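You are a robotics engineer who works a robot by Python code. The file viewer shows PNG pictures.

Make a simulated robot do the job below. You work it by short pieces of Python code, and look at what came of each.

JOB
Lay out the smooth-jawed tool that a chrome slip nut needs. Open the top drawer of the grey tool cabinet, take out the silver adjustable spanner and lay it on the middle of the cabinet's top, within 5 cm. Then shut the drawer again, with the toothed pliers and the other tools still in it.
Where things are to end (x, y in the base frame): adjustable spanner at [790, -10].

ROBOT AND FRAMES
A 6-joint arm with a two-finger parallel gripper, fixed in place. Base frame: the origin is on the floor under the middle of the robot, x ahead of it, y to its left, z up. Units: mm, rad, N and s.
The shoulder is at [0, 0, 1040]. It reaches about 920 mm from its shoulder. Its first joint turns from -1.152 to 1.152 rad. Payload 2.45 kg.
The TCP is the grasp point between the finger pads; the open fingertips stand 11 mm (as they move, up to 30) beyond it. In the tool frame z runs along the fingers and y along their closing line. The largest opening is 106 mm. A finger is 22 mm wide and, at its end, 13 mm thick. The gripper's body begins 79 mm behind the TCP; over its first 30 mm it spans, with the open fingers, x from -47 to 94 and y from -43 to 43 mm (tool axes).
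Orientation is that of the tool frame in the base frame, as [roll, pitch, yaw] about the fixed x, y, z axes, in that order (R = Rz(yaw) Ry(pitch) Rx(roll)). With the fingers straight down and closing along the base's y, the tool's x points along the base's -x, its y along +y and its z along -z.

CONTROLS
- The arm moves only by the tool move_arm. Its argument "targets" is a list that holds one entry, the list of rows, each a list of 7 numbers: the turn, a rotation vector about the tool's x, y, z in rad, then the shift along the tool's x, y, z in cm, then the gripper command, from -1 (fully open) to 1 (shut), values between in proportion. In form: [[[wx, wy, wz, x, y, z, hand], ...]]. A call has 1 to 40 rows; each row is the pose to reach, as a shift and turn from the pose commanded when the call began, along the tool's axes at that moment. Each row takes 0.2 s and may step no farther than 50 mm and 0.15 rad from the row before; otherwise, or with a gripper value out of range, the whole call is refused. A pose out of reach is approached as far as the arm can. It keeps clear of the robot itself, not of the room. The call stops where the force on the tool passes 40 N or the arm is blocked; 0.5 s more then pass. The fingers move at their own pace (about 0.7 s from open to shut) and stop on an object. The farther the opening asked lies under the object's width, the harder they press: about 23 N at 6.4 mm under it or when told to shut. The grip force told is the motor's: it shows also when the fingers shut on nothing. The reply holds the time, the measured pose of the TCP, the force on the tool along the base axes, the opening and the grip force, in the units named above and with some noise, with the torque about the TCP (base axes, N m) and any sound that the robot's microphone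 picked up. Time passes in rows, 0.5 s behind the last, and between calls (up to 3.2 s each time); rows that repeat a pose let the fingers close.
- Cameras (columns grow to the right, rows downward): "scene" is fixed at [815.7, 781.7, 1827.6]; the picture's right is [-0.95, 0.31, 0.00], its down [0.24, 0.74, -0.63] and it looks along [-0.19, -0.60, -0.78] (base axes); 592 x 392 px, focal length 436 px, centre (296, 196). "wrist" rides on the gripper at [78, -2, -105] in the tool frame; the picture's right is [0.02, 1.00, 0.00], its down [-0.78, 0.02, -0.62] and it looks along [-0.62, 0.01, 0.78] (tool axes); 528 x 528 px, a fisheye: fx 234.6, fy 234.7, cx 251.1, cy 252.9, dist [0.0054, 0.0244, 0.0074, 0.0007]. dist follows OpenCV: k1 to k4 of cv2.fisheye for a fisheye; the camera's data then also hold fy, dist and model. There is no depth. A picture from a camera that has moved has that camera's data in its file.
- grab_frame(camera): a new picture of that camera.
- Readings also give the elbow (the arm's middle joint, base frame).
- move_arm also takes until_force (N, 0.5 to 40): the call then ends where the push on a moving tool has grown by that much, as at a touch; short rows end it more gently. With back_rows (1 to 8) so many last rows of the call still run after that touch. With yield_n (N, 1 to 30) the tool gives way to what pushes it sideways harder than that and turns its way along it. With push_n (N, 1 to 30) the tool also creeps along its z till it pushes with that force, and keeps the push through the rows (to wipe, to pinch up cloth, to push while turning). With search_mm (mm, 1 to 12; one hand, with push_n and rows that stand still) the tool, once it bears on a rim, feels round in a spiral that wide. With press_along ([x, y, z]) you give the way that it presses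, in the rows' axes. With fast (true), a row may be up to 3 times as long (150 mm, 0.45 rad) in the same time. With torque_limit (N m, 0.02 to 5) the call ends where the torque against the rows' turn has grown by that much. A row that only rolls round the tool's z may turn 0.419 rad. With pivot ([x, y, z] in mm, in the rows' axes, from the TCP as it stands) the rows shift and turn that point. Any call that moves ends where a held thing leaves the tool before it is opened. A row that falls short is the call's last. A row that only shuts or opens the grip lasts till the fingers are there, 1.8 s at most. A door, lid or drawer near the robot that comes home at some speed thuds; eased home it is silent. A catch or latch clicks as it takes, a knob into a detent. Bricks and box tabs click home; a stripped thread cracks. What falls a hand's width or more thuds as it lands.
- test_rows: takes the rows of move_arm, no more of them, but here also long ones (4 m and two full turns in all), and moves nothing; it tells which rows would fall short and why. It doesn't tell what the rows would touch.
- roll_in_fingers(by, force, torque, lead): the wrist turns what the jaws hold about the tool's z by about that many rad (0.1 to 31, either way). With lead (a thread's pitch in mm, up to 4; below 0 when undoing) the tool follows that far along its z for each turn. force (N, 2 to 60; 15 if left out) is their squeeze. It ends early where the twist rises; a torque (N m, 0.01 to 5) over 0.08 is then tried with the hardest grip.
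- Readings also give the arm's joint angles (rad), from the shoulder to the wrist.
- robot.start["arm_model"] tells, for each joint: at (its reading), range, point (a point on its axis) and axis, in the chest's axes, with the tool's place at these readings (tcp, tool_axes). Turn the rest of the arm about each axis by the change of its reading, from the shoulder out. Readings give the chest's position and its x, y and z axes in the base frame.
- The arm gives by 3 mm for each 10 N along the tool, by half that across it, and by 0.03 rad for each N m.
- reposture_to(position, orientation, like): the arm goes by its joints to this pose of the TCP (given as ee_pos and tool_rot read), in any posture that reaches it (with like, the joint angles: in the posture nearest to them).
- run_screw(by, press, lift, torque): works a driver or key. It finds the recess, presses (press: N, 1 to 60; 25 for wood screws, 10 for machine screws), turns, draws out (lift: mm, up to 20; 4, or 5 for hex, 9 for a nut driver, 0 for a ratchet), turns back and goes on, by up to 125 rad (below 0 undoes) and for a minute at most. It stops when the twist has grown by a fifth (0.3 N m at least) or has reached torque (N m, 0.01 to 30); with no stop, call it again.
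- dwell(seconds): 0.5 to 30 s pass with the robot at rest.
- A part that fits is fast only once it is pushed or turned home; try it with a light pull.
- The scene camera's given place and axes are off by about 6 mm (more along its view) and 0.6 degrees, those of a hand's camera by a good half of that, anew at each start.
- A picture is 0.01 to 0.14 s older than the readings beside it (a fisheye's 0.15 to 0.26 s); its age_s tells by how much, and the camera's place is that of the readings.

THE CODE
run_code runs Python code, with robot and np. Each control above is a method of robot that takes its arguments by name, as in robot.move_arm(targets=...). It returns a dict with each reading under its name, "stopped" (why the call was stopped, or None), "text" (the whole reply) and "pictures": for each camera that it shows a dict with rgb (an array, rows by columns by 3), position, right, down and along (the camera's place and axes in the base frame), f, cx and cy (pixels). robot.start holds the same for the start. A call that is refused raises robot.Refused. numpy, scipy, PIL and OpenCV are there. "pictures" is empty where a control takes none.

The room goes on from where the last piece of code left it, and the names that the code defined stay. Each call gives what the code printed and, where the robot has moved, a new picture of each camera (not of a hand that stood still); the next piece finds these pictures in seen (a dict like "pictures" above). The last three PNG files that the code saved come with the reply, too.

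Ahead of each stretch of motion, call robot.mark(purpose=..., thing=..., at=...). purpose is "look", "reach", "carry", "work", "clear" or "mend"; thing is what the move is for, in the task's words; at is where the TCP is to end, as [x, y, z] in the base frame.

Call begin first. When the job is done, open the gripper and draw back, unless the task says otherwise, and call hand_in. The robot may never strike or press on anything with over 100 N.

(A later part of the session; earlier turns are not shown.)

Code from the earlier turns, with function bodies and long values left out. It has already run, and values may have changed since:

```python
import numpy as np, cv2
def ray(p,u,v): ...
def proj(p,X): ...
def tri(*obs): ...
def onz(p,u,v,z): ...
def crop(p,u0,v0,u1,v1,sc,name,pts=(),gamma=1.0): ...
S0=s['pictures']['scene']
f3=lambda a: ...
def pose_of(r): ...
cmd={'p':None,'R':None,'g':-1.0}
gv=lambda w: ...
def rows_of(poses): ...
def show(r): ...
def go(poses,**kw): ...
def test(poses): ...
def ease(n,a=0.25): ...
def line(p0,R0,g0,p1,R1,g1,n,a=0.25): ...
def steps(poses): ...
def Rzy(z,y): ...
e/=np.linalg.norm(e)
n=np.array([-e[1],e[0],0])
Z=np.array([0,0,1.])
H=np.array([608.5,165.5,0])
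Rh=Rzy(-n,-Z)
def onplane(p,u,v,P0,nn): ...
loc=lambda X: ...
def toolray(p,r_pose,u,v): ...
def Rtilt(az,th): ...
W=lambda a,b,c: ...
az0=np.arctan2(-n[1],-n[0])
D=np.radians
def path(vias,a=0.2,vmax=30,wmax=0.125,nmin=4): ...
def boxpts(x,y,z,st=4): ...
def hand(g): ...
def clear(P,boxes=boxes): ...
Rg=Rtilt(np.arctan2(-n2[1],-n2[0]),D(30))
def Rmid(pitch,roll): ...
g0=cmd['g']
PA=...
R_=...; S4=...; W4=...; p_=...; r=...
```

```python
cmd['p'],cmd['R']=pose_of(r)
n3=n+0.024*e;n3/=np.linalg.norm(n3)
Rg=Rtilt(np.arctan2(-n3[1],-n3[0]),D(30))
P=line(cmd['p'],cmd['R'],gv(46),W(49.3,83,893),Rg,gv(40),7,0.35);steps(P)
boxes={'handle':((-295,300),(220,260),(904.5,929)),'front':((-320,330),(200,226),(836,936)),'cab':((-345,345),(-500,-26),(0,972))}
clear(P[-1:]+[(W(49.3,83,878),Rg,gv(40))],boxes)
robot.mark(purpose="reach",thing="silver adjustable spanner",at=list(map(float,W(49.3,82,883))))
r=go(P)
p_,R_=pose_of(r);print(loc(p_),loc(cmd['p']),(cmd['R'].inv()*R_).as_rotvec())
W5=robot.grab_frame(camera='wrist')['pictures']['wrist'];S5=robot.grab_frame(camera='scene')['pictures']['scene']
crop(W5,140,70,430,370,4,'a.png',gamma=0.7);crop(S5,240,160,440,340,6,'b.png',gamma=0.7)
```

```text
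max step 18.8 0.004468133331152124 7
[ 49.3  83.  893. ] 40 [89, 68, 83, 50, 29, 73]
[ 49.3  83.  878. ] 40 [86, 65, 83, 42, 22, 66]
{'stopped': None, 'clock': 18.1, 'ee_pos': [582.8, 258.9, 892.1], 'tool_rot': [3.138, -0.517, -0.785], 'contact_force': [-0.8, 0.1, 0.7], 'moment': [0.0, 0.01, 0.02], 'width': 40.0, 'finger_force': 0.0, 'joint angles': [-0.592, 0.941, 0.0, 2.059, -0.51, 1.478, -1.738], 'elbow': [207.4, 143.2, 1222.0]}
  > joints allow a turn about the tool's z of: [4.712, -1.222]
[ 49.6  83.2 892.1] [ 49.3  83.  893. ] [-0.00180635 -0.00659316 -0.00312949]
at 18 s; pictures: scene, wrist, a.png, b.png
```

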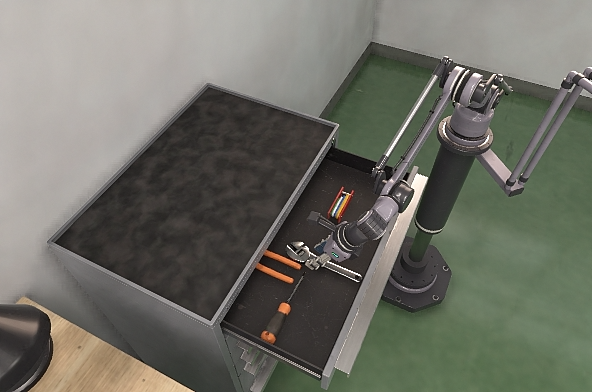

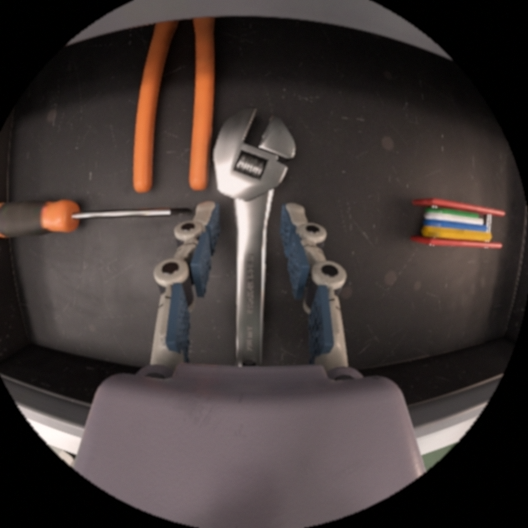

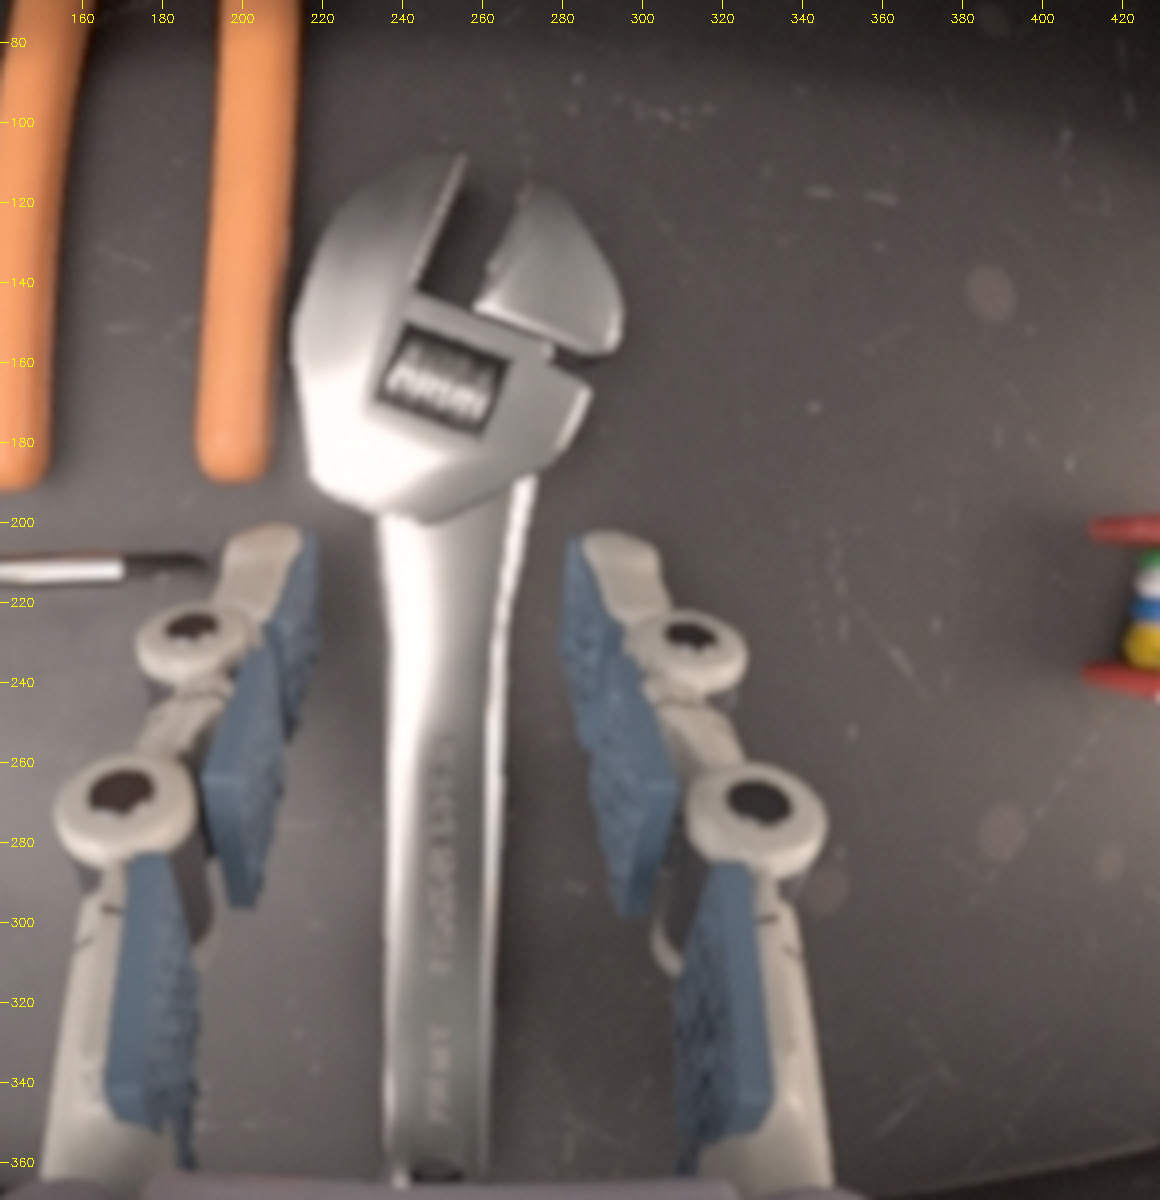

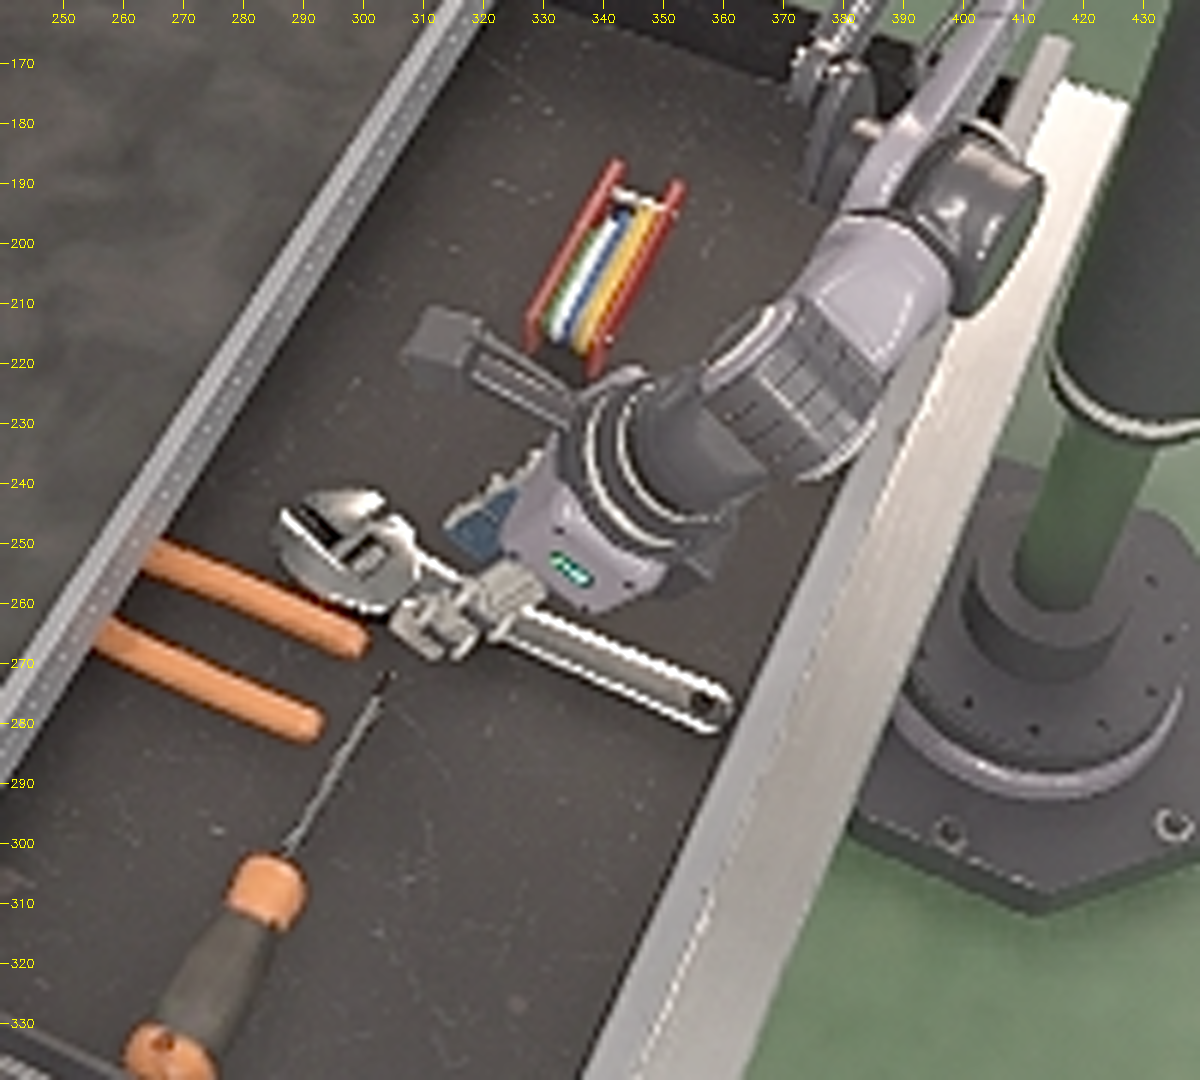

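```python
for nm,a,b in [('worm',(250,164.5),(252.8,125.5)),('spot1',(387,142.7),(354.5,114)),('spot2',(390,278),(361,213.5)),('spot3',(345,292),(325.5,221)),('scratch',(360,119),(333.5,97.7)),('sd',(170,212),(196,157.7)),('jaw',(258,146),(259,114)),('tip',(255.5,108),(257,90)),('headend',(246,200.5),(249,149.3)),('neck',(273,188.5),(269.3,142))]:
    X,err=tri((W5,*a),(W4,*b));print(nm,loc(X),err)
for q in [(236,225),(267.5,225),(236,260),(265.5,260),(236,340),(262,340)]: print(loc(onz(W5,*q,855)))
```

```text
worm [ 50.3  35.1 875.3] [0.4, 0.4]
spot1 [-59.9   5.  858.2] [0.6, 0.6]
spot2 [-65.4 115.4 857.9] [0.0, 0.0]
spot3 [-24.4 125.1 857.5] [0.3, 0.3]
scratch [-36.4 -11.8 858. ] [0.5, 0.5]
sd [105.5  63.7 864.5] [0.3, 0.3]
jaw [ 44.9  22.8 875.2] [0.1, 0.1]
tip [ 46.4  -5.9 872.1] [0.4, 0.4]
headend [ 53.3  57.7 870.1] [0.8, 0.8]
neck [ 34.9  49.8 869.8] [0.1, 0.1]
[ 59.7  74.1 855. ]
[ 37.4  74.1 855. ]
[ 60.1  99.3 855. ]
[ 38.7  99.5 855. ]
[ 61.5 164.9 855. ]
[ 40.6 165.1 855. ]
at 18 s; pictures: none, as the robot has not moved
```

```python
robot.mark(purpose="reach",thing="silver adjustable spanner",at=list(map(float,cmd['p'])))
r=go([(cmd['p'],cmd['R'],1.0)])
p_pick=cmd['p'].copy()
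W6=robot.grab_frame(camera='wrist')['pictures']['wrist']
crop(W6,140,70,370,370,4,'a.png',gamma=0.7)
# cabinet top geometry
for z in (960,965,970):
    c=[onz(S0,f3(u),f3(v),z) for u,v in [(623,250),(1016,373),(635,976),(143,727)]]
    print(z,[loc(x) for x in c],np.mean(c,0))
crop(S0,190,70,250,115,16,'b.png',gamma=0.7)
```

```text
{'stopped': None, 'clock': 18.9, 'ee_pos': [582.7, 259.0, 892.1], 'tool_rot': [-3.14, -0.526, -0.788], 'contact_force': [0.7, -0.2, -0.2], 'moment': [-0.05, 0.0, 0.01], 'width': 0.2, 'finger_force': 19.0, 'joint angles': [-0.595, 0.937, 0.0, 2.065, -0.517, 1.475, -1.735], 'elbow': [207.6, 145.2, 1228.1]}
  > mean force: [-0.24, 0.25, 0.19]
  > joints allow a turn about the tool's z of: [4.712, -1.222]
960 [array([-338.6, -491.6,  960. ]), array([-341.6,  -36. ,  960. ]), array([342. , -36.7, 960. ]), array([ 339.1, -494.8,  960. ])] [799.725 -17.65  960.   ]
965 [array([-333.3, -487.2,  965. ]), array([-336.3,  -34.2,  965. ]), array([343.4, -34.9, 965. ]), array([ 340.5, -490.4,  965. ])] [799.825 -13.075 965.   ]
970 [array([-327.9, -482.7,  970. ]), array([-331. ,  -32.4,  970. ]), array([344.8, -33.1, 970. ]), array([ 342. , -485.9,  970. ])] [799.925  -8.45  970.   ]
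at 19 s; pictures: scene, wrist, a.png, b.png
```

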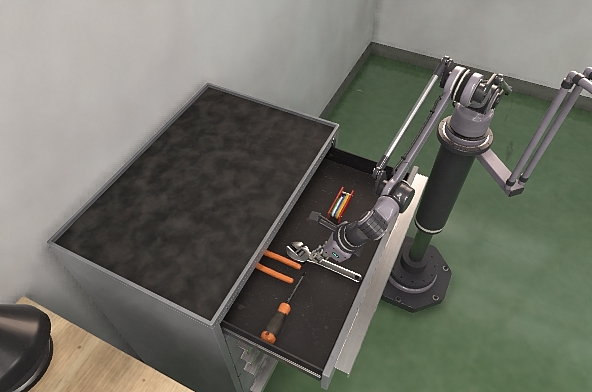

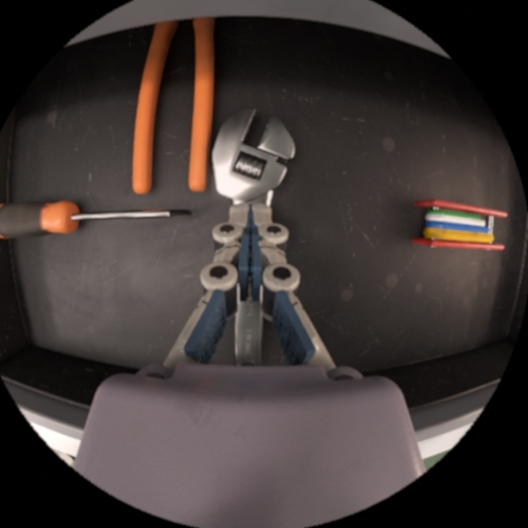

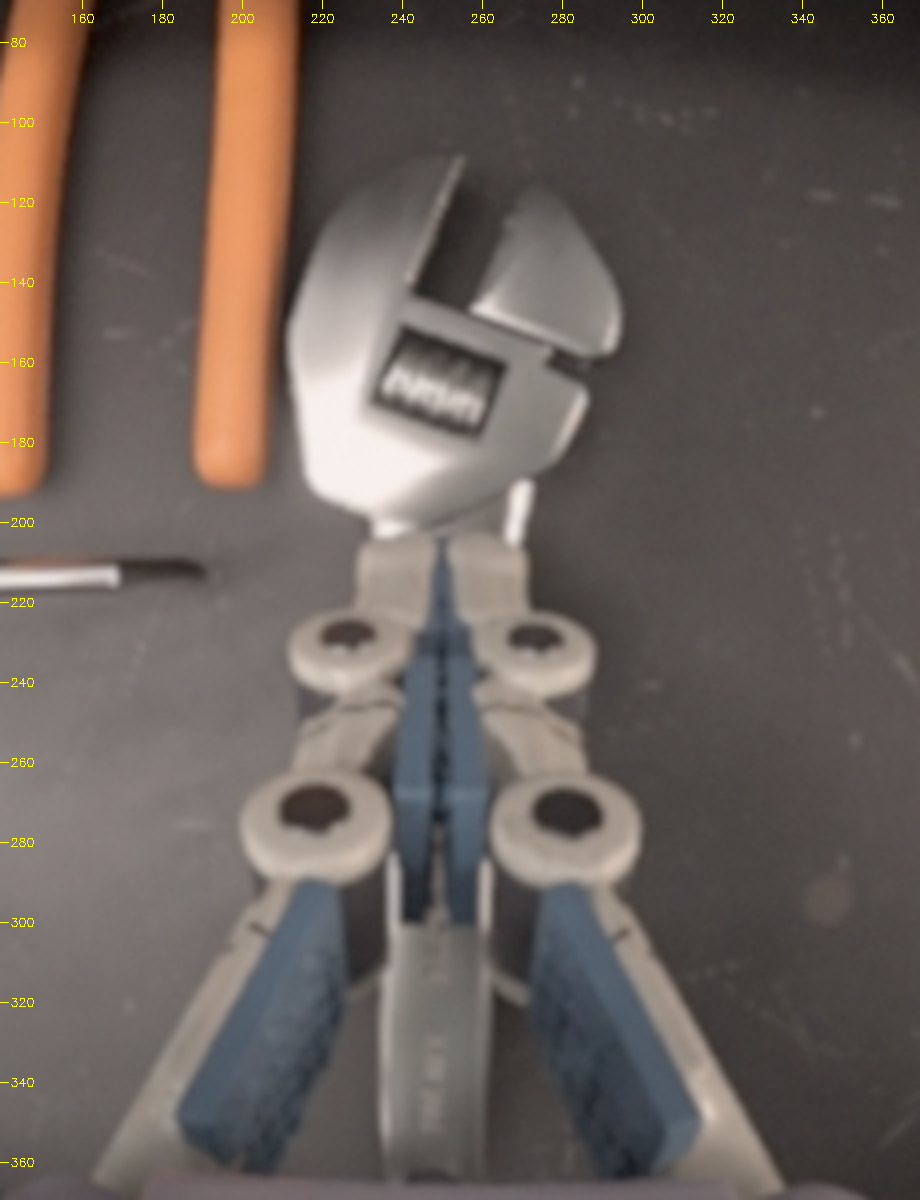

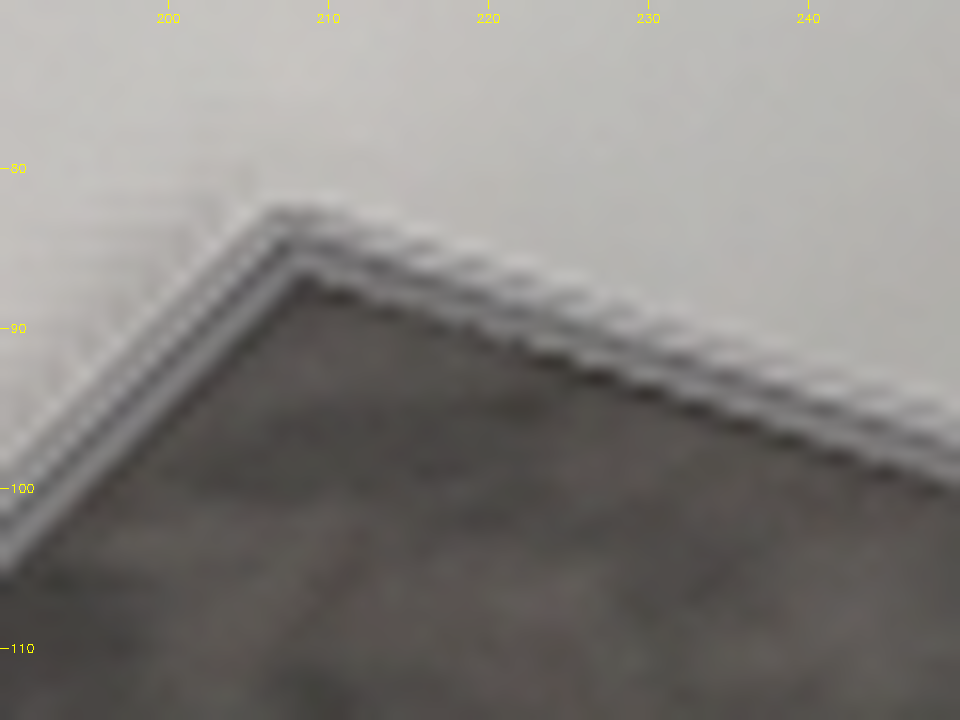

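```python
robot.mark(purpose="mend",thing="silver adjustable spanner",at=list(map(float,cmd['p']-10*Z)))
r=go([(cmd['p'],cmd['R'],gv(40))])
if r['width']>36:
    p0=cmd['p'].copy()
    dz=[2.5,5,7,8.5,10,11.2,12.4,13.6,14.8,16,17.2,18.4]
    r=go([(p0-d*Z,cmd['R'],gv(40)) for d in dz],until_force=3)
    print(loc(np.array(r['ee_pos'])))
    W7=robot.grab_frame(camera='wrist')['pictures']['wrist'];S7=robot.grab_frame(camera='scene')['pictures']['scene']
    crop(W7,140,70,370,370,4,'a.png',gamma=0.7);crop(S7,270,205,400,305,9,'b.png',gamma=0.7)
```

```text
{'stopped': None, 'clock': 19.7, 'ee_pos': [582.8, 259.0, 891.9], 'tool_rot': [-3.14, -0.526, -0.788], 'contact_force': [-1.6, 0.3, 0.1], 'moment': [0.01, -0.01, 0.0], 'width': 40.2, 'finger_force': 0.1, 'joint angles': [-0.595, 0.939, 0.0, 2.065, -0.517, 1.475, -1.735], 'elbow': [208.7, 140.7, 1225.0]}
  > mean force: [-0.04, 0.09, 0.56]
  > joints allow a turn about the tool's z of: [4.712, -1.222]
{'stopped': "stopped in row 7: the force on the tool changed by as much as was asked; the commanded pose now lies on the row's line, as far along as the tool got", 'clock': 21.6, 'ee_pos': [581.4, 258.7, 883.0], 'tool_rot': [-3.14, -0.526, -0.788], 'contact_force': [0.5, 0.6, -0.1], 'moment': [-0.01, 0.03, -0.04], 'width': 40.2, 'finger_force': 0.1, 'joint angles': [-0.595, 0.955, 0.0, 2.086, -0.517, 1.475, -1.733], 'elbow': [212.9, 140.8, 1224.1]}
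  > joints allow a turn about the tool's z of: [4.712, -1.222]
  > stopped in row 7: the force on the tool changed by as much as was asked; the commanded pose now lies on the row's line, as far along as the tool got
[ 48.5  84.1 883. ]
at 22 s; pictures: scene, wrist, a.png, b.png
```

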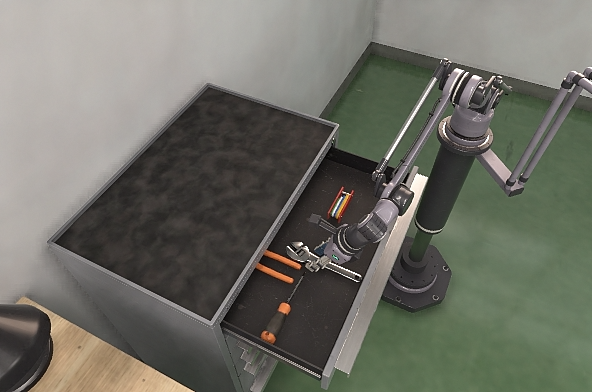

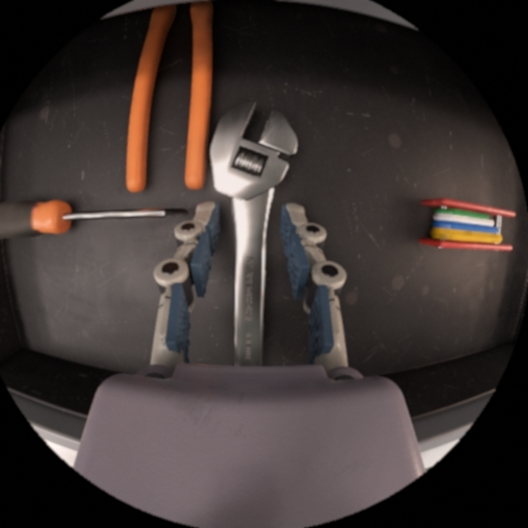

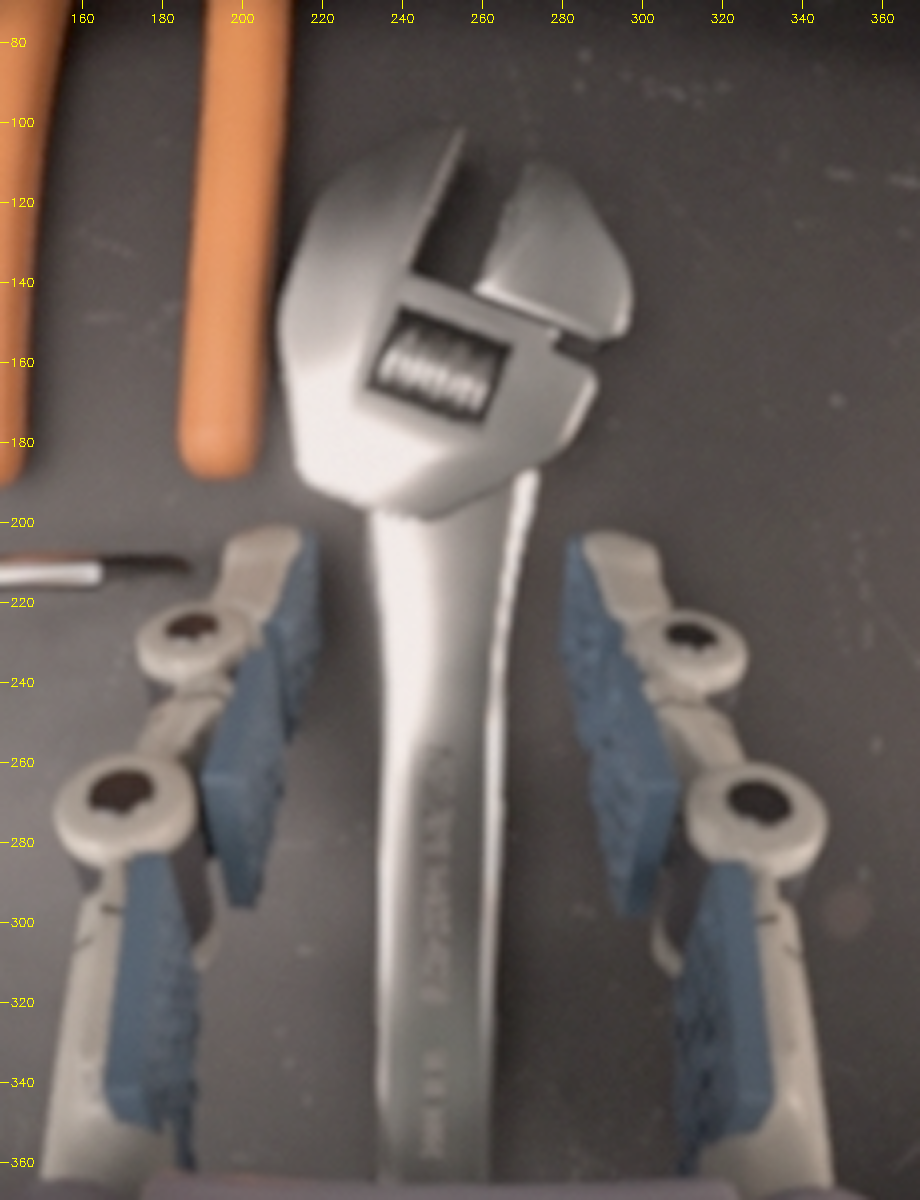

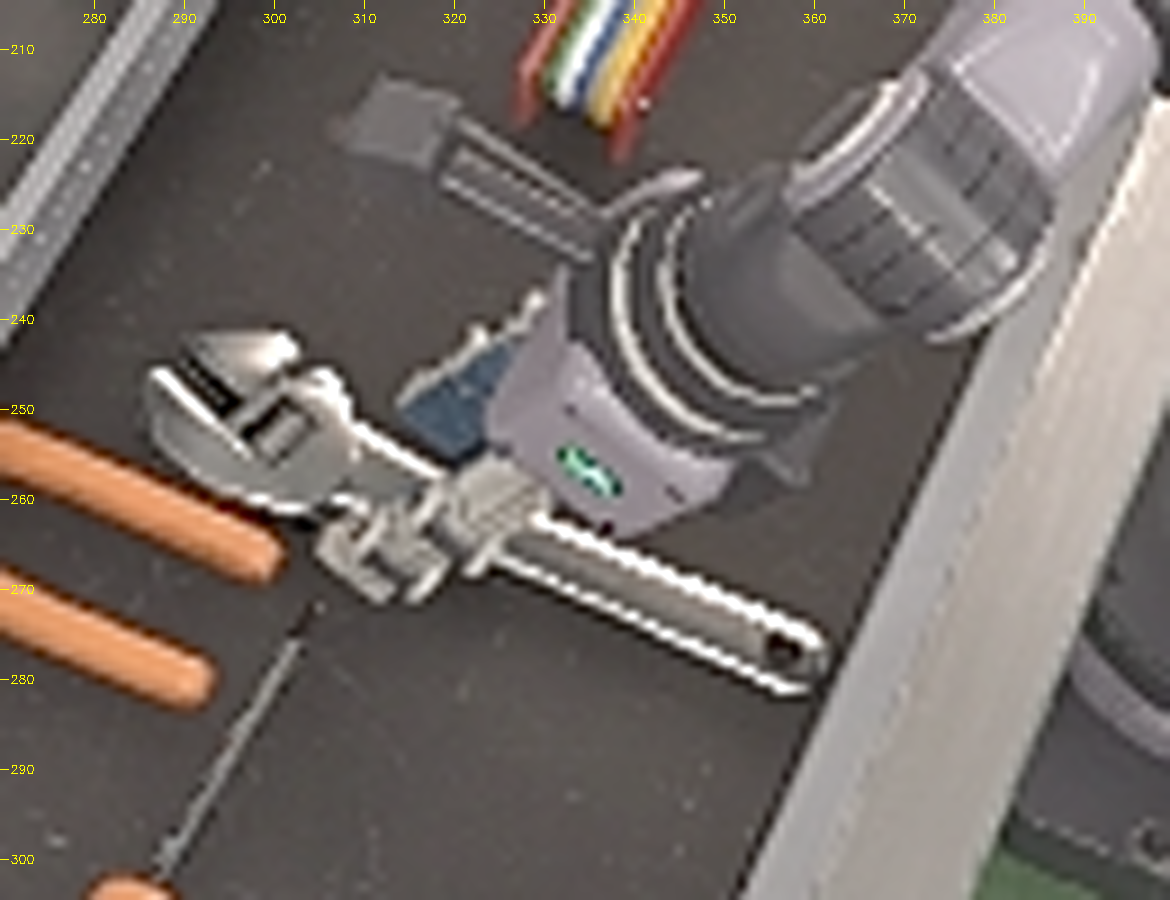

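```python
robot.mark(purpose="reach",thing="silver adjustable spanner",at=list(map(float,cmd['p'])))
r=go([(cmd['p'],cmd['R'],1.0)])
p_pick=cmd['p'].copy()
W8=robot.grab_frame(camera='wrist')['pictures']['wrist']
crop(W8,140,70,370,370,4,'a.png',gamma=0.7)
```

```text
{'stopped': None, 'clock': 22.2, 'ee_pos': [581.3, 258.6, 883.4], 'tool_rot': [-3.142, -0.526, -0.788], 'contact_force': [-0.7, -1.1, 1.3], 'moment': [-0.04, 0.01, -0.01], 'width': 25.3, 'finger_force': 23.3, 'joint angles': [-0.595, 0.955, 0.0, 2.084, -0.517, 1.477, -1.733], 'elbow': [212.9, 140.8, 1224.1]}
  > mean force: [-0.17, -0.16, 0.6]
  > joints allow a turn about the tool's z of: [4.712, -1.222]
at 22 s; pictures: scene, wrist, a.png
```

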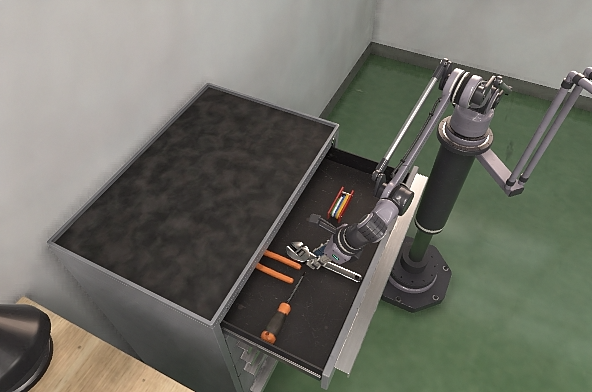

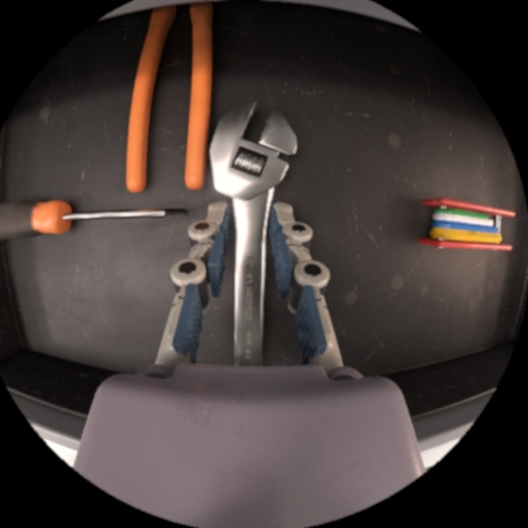

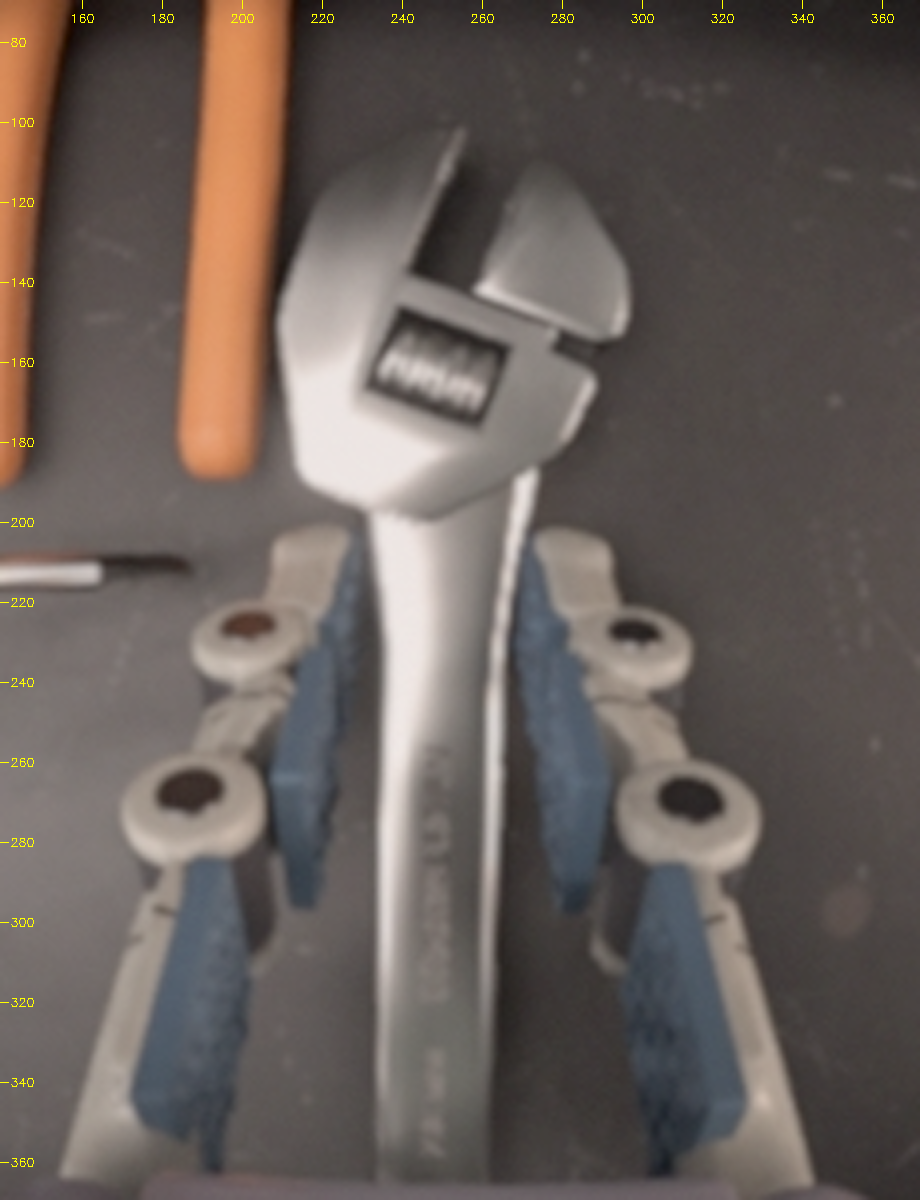

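```python
R_pick=cmd['R']
robot.mark(purpose="carry",thing="silver adjustable spanner",at=[788.,-10.,985.])
P=path([(p_pick+30*Z-3*n-2*e,R_pick,1),(p_pick+110*Z-3*n-3*e,R_pick,1),(p_pick+152*Z-8*n-4*e,R_pick,1)],a=0.35,vmax=22);steps(P)
r=go(P)
W9=robot.grab_frame(camera='wrist')['pictures']['wrist'];S9=robot.grab_frame(camera='scene')['pictures']['scene']
crop(W9,140,70,370,370,4,'a.png',gamma=0.7);crop(S9,240,140,440,340,5,'b.png',gamma=0.7)
```

```text
max step 21.3 0.0 11
{'stopped': 'stopped in row 5: the held thing left the tool; the commanded pose is now the measured one', 'clock': 23.5, 'ee_pos': [581.6, 256.3, 944.1], 'tool_rot': [-3.14, -0.523, -0.787], 'contact_force': [-0.4, -0.4, 0.4], 'moment': [0.02, 0.0, -0.01], 'width': 0.0, 'finger_force': 19.2, 'joint angles': [-0.59, 0.855, 0.0, 1.943, -0.515, 1.473, -1.738], 'elbow': [196.2, 131.4, 1244.3]}
  > joints allow a turn about the tool's z of: [4.712, -1.222]
  > stopped in row 5: the held thing left the tool; the commanded pose is now the measured one
at 24 s; pictures: scene, wrist, a.png, b.png
```

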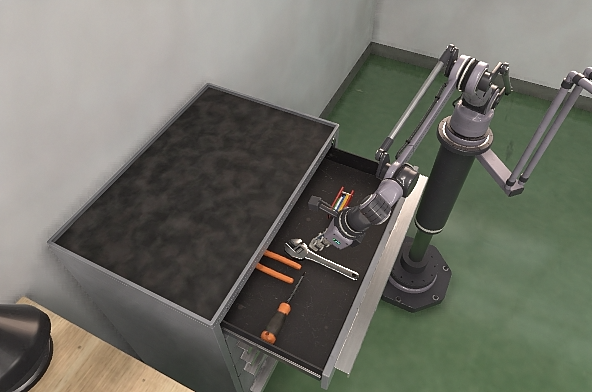

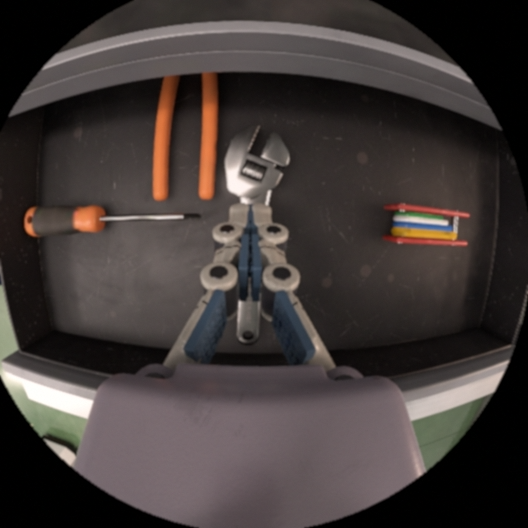

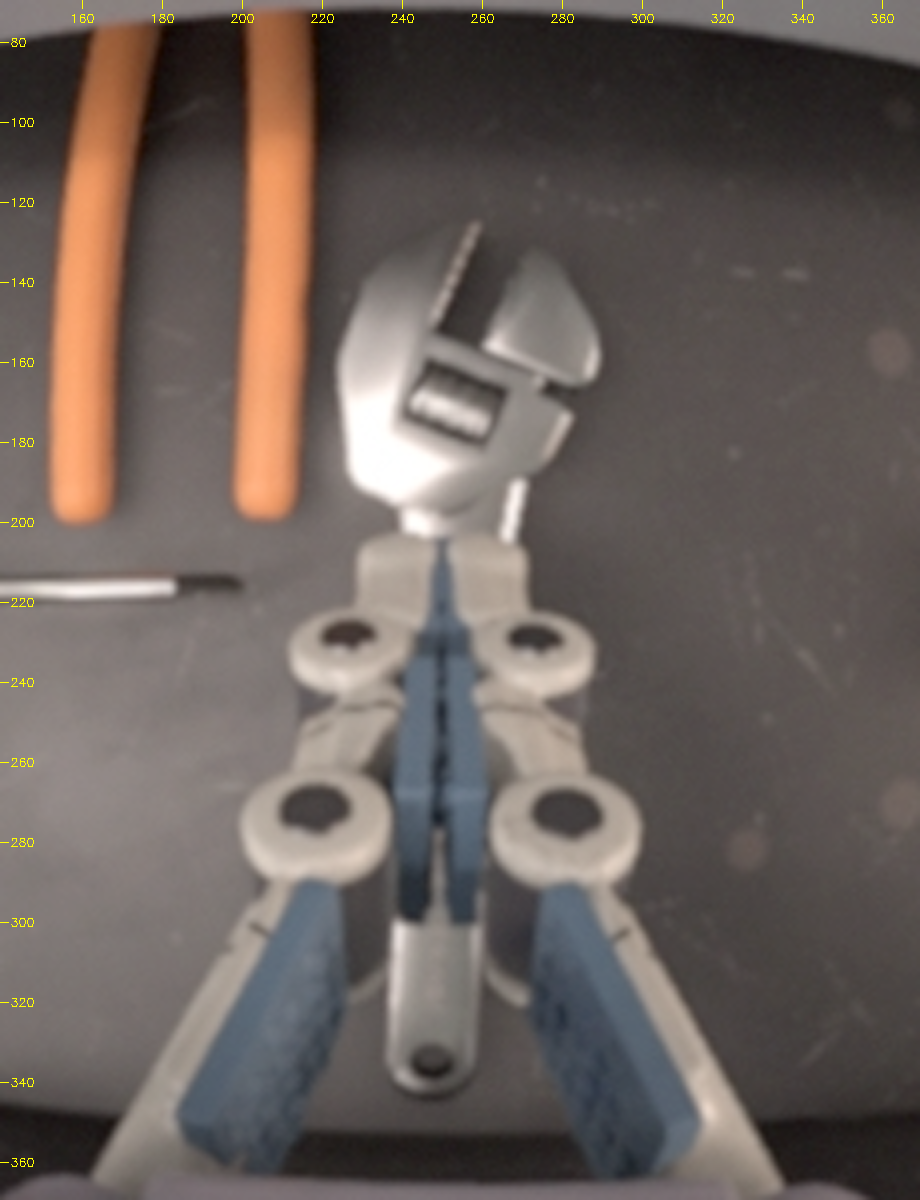

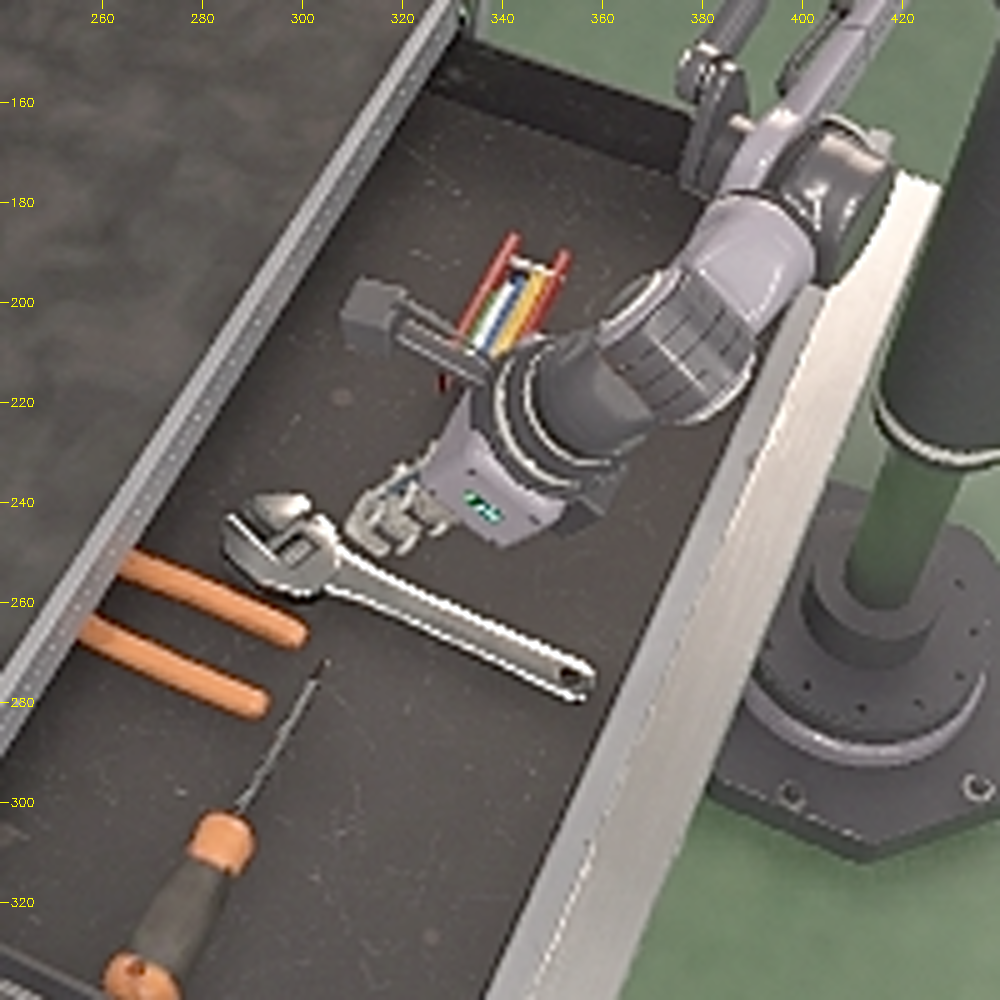

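```python
for nm,q,z in [('tip',(258.5,125),871),('hole',(247.3,334.5),865),('headend',(247,197.5),870),('L',(239.5,200),865),('R',(270,200),865),('tL',(236.3,330),862),('tR',(259,330),862),('tail',(247,343),862)]:
    print(nm,loc(onz(W9,*q,z)))
g=W8['rgb'].astype(float).mean(2)
for v in range(200,360,10):
    d=np.gradient(g[v-1:v+2].mean(0));a=228+np.argmax(d[228:240]);b=258+np.argmin(d[258:278]) if v<225 else 262+np.argmin(d[262:278])
    A,B=loc(onz(W8,a,v,864.5)),loc(onz(W8,b,v,864.5));print(v,A[1],round(A[0]-B[0],1),round((A[0]+B[0])/2,1))
print('finger corners',loc(onz(W8,229,232,859)),loc(onz(W8,268,233,859)),loc(onz(W8,230,203,867)))
crop(W7,180,185,320,275,9,'a.png',gamma=0.7)
for th in (21,23,25):
  for az in (-15,-10):
    Rg_=Rtilt(az0,D(th));Rp=Rtilt(D(az),D(th));zz=Rp.apply([0,0,1])
    P=[(W(47,84,883),Rg_,0),(W(47,84,1035),Rg_,0)]+[(np.array([x,-10,968])-22*zz,Rp,0) for x in (770,780,790,800)]
    print(th,az,end=' ');test(P)
```

```text
tip [ 39.2 -17.6 871. ]
hole [ 50.1 179.6 865. ]
headend [ 49.5  49.  870. ]
L [ 56.2  50.7 865. ]
R [ 29.2  50.7 865. ]
tL [ 61.1 176.1 862. ]
tR [ 38.5 176.2 862. ]
tail [ 50.6 191.3 862. ]
200 58.0 24.4 49.8
210 64.3 21.8 49.9
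220 70.6 20.1 50.2
230 76.9 18.8 50.3
240 83.3 18.4 50.6
250 89.6 19.1 51.0
260 96.1 19.3 51.0
270 102.7 19.4 51.0
280 109.3 19.5 51.6
290 116.2 19.8 51.7
300 123.3 19.3 52.2
310 130.5 19.5 52.2
320 137.9 19.8 52.2
330 145.7 20.3 52.2
340 153.9 19.8 52.7
350 162.4 20.2 52.8
finger corners [ 64.7  78.5 859. ] [ 39.1  79.3 859. ] [ 63.1  60.  867. ]
21 -15 would fall short: row 3, 4, 5, 6 (row 3: the arm is stretched; short by 9.0 mm and 0.017 rad; no clear posture reaches the last pose from here; it does with the tool turned by [0.244, -0.454, 0.14] rad about the base axes)
21 -10 would fall short: row 3, 4, 5, 6 (row 3: the arm is stretched; short by 7.0 mm and 0.017 rad; no clear posture reaches the last pose from here; it does with the tool turned by [0.279, -0.419, 0.14] rad about the base axes)
23 -15 would fall short: row 4, 5, 6 (row 4: the arm is stretched; short by 7.0 mm and 0.0 rad; no clear posture reaches the last pose from here; it does with the tool turned by [0.227, -0.454, 0.14] rad about the base axes)
23 -10 would fall short: row 4, 5, 6 (row 4: the arm is stretched; short by 5.0 mm and 0.0 rad; no clear posture reaches the last pose from here; it does with the tool turned by [0.279, -0.419, 0.14] rad about the base axes)
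25 -15 would fall short: row 5, 6 (row 5: the arm is stretched; short by 10.0 mm and 0.0 rad; no clear posture reaches the last pose from here; it does with the tool turned by [0.227, -0.436, 0.157] rad about the base axes)
25 -10 would fall short: row 5, 6 (row 5: the arm is stretched; short by 7.0 mm and 0.0 rad; no clear posture reaches the last pose from here; it does with the tool turned by [0.262, -0.419, 0.157] rad about the base axes)
at 24 s; pictures: scene, wrist, a.png
```

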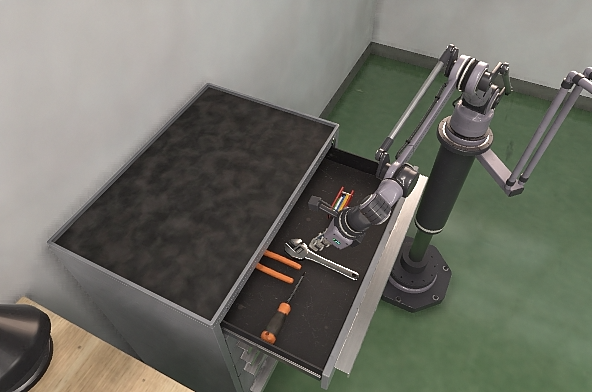

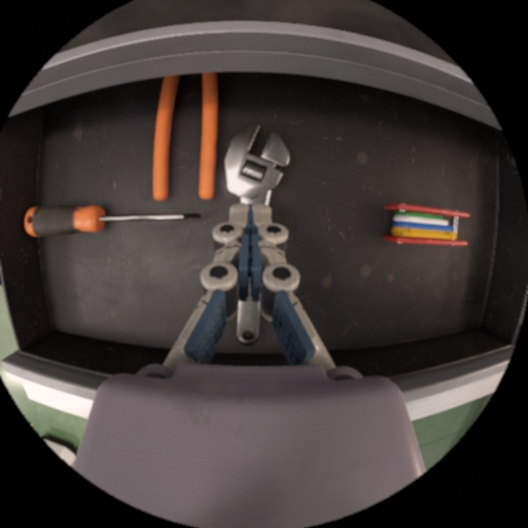

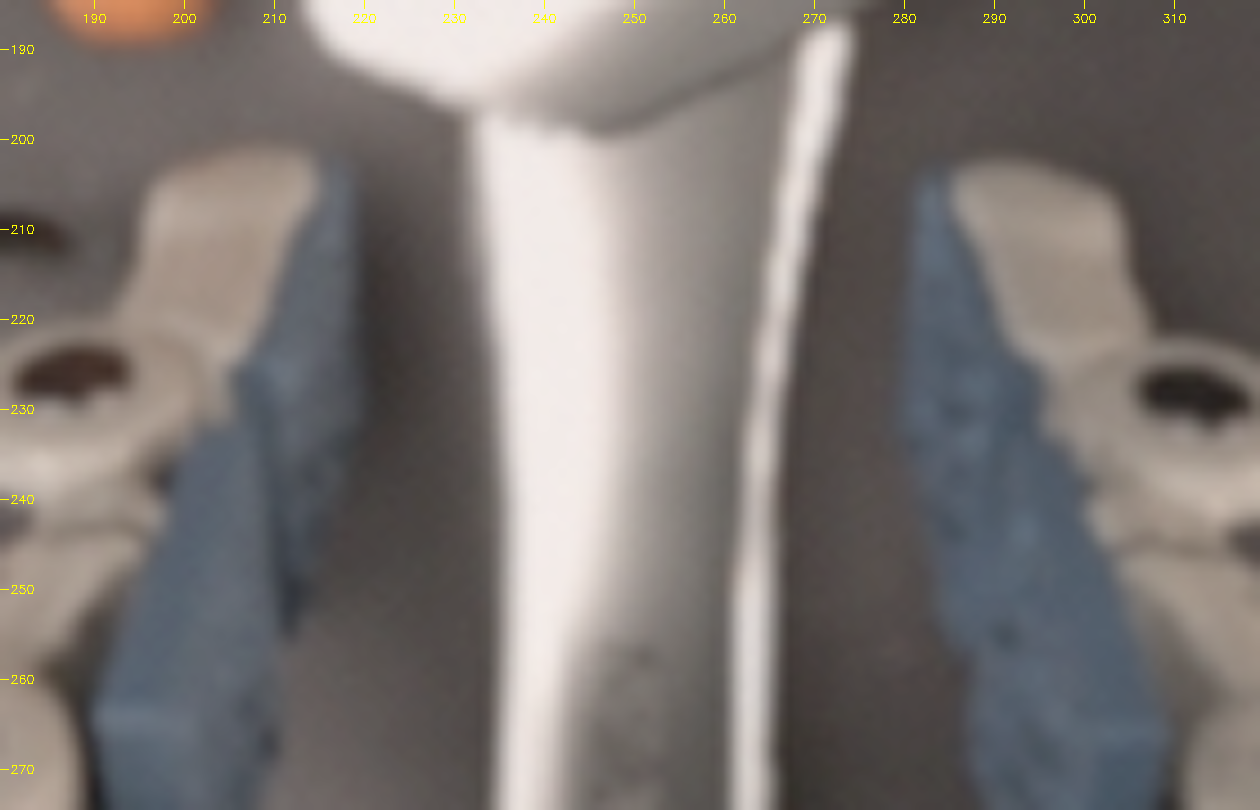

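```python
W10=robot.grab_frame(camera='wrist')['pictures']['wrist'];S10=robot.grab_frame(camera='scene')['pictures']['scene']
print(W9['position'],W10['position'],np.abs(W9['rgb'].astype(int)-W10['rgb']).mean())
for nm,q,z in [('spot1',(362.5,157.5),858),('spot2',(365,270),858),('spot3',(326,282),858),('scratch',(338.3,138),858),('sd',(183.5,216),864.5)]:
    print(nm,loc(onz(W9,*q,z)))
for nm,a,b,z in [('hole',(356.6,276.6),(353.7,274.8),866),('worm',(300.3,252.5),(298,249.5),875),('tip',(287,245),(285,242),872)]:
    print(nm,loc(onz(S4,*a,z)),loc(onz(S9,*b,z)))
crop(W10,140,70,380,370,4,'a.png',gamma=0.7);crop(S10,270,225,400,305,11,'b.png',gamma=0.7)
print('cab rim',tri((W9,255,21.5),(W4,255,0)))
print(loc(onz(W9,255,21.5,971)),loc(onz(W9,255,33,971)),loc(onz(W9,255,51,954)),loc(onz(W9,255,73,933)))
```

```text
[ 593.3  246.7 1073.7] [ 593.3  246.7 1073.7] 6.274342621288644
spot1 [-65.8   3.1 858. ]
spot2 [-70.8 117.4 858. ]
spot3 [-28.  128.5 858. ]
scratch [-40.1 -14.6 858. ]
sd [107.5  63.9 864.5]
hole [ 54.2 183.6 866. ] [ 52.7 175.4 866. ]
worm [ 57.5  31.3 875. ] [ 52.   22.2 875. ]
tip [ 50.5 -10.  872. ] [ 44.5 -18.8 872. ]
cab rim (array([771.2,  70.5, 834.2]), [4.1, 4.1])
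[ 44.6 -40.5 971. ] [ 44.7 -31.7 971. ] [ 44.2 -33.1 954. ] [ 43.8 -31.2 933. ]
at 24 s; pictures: a.png, b.png
```

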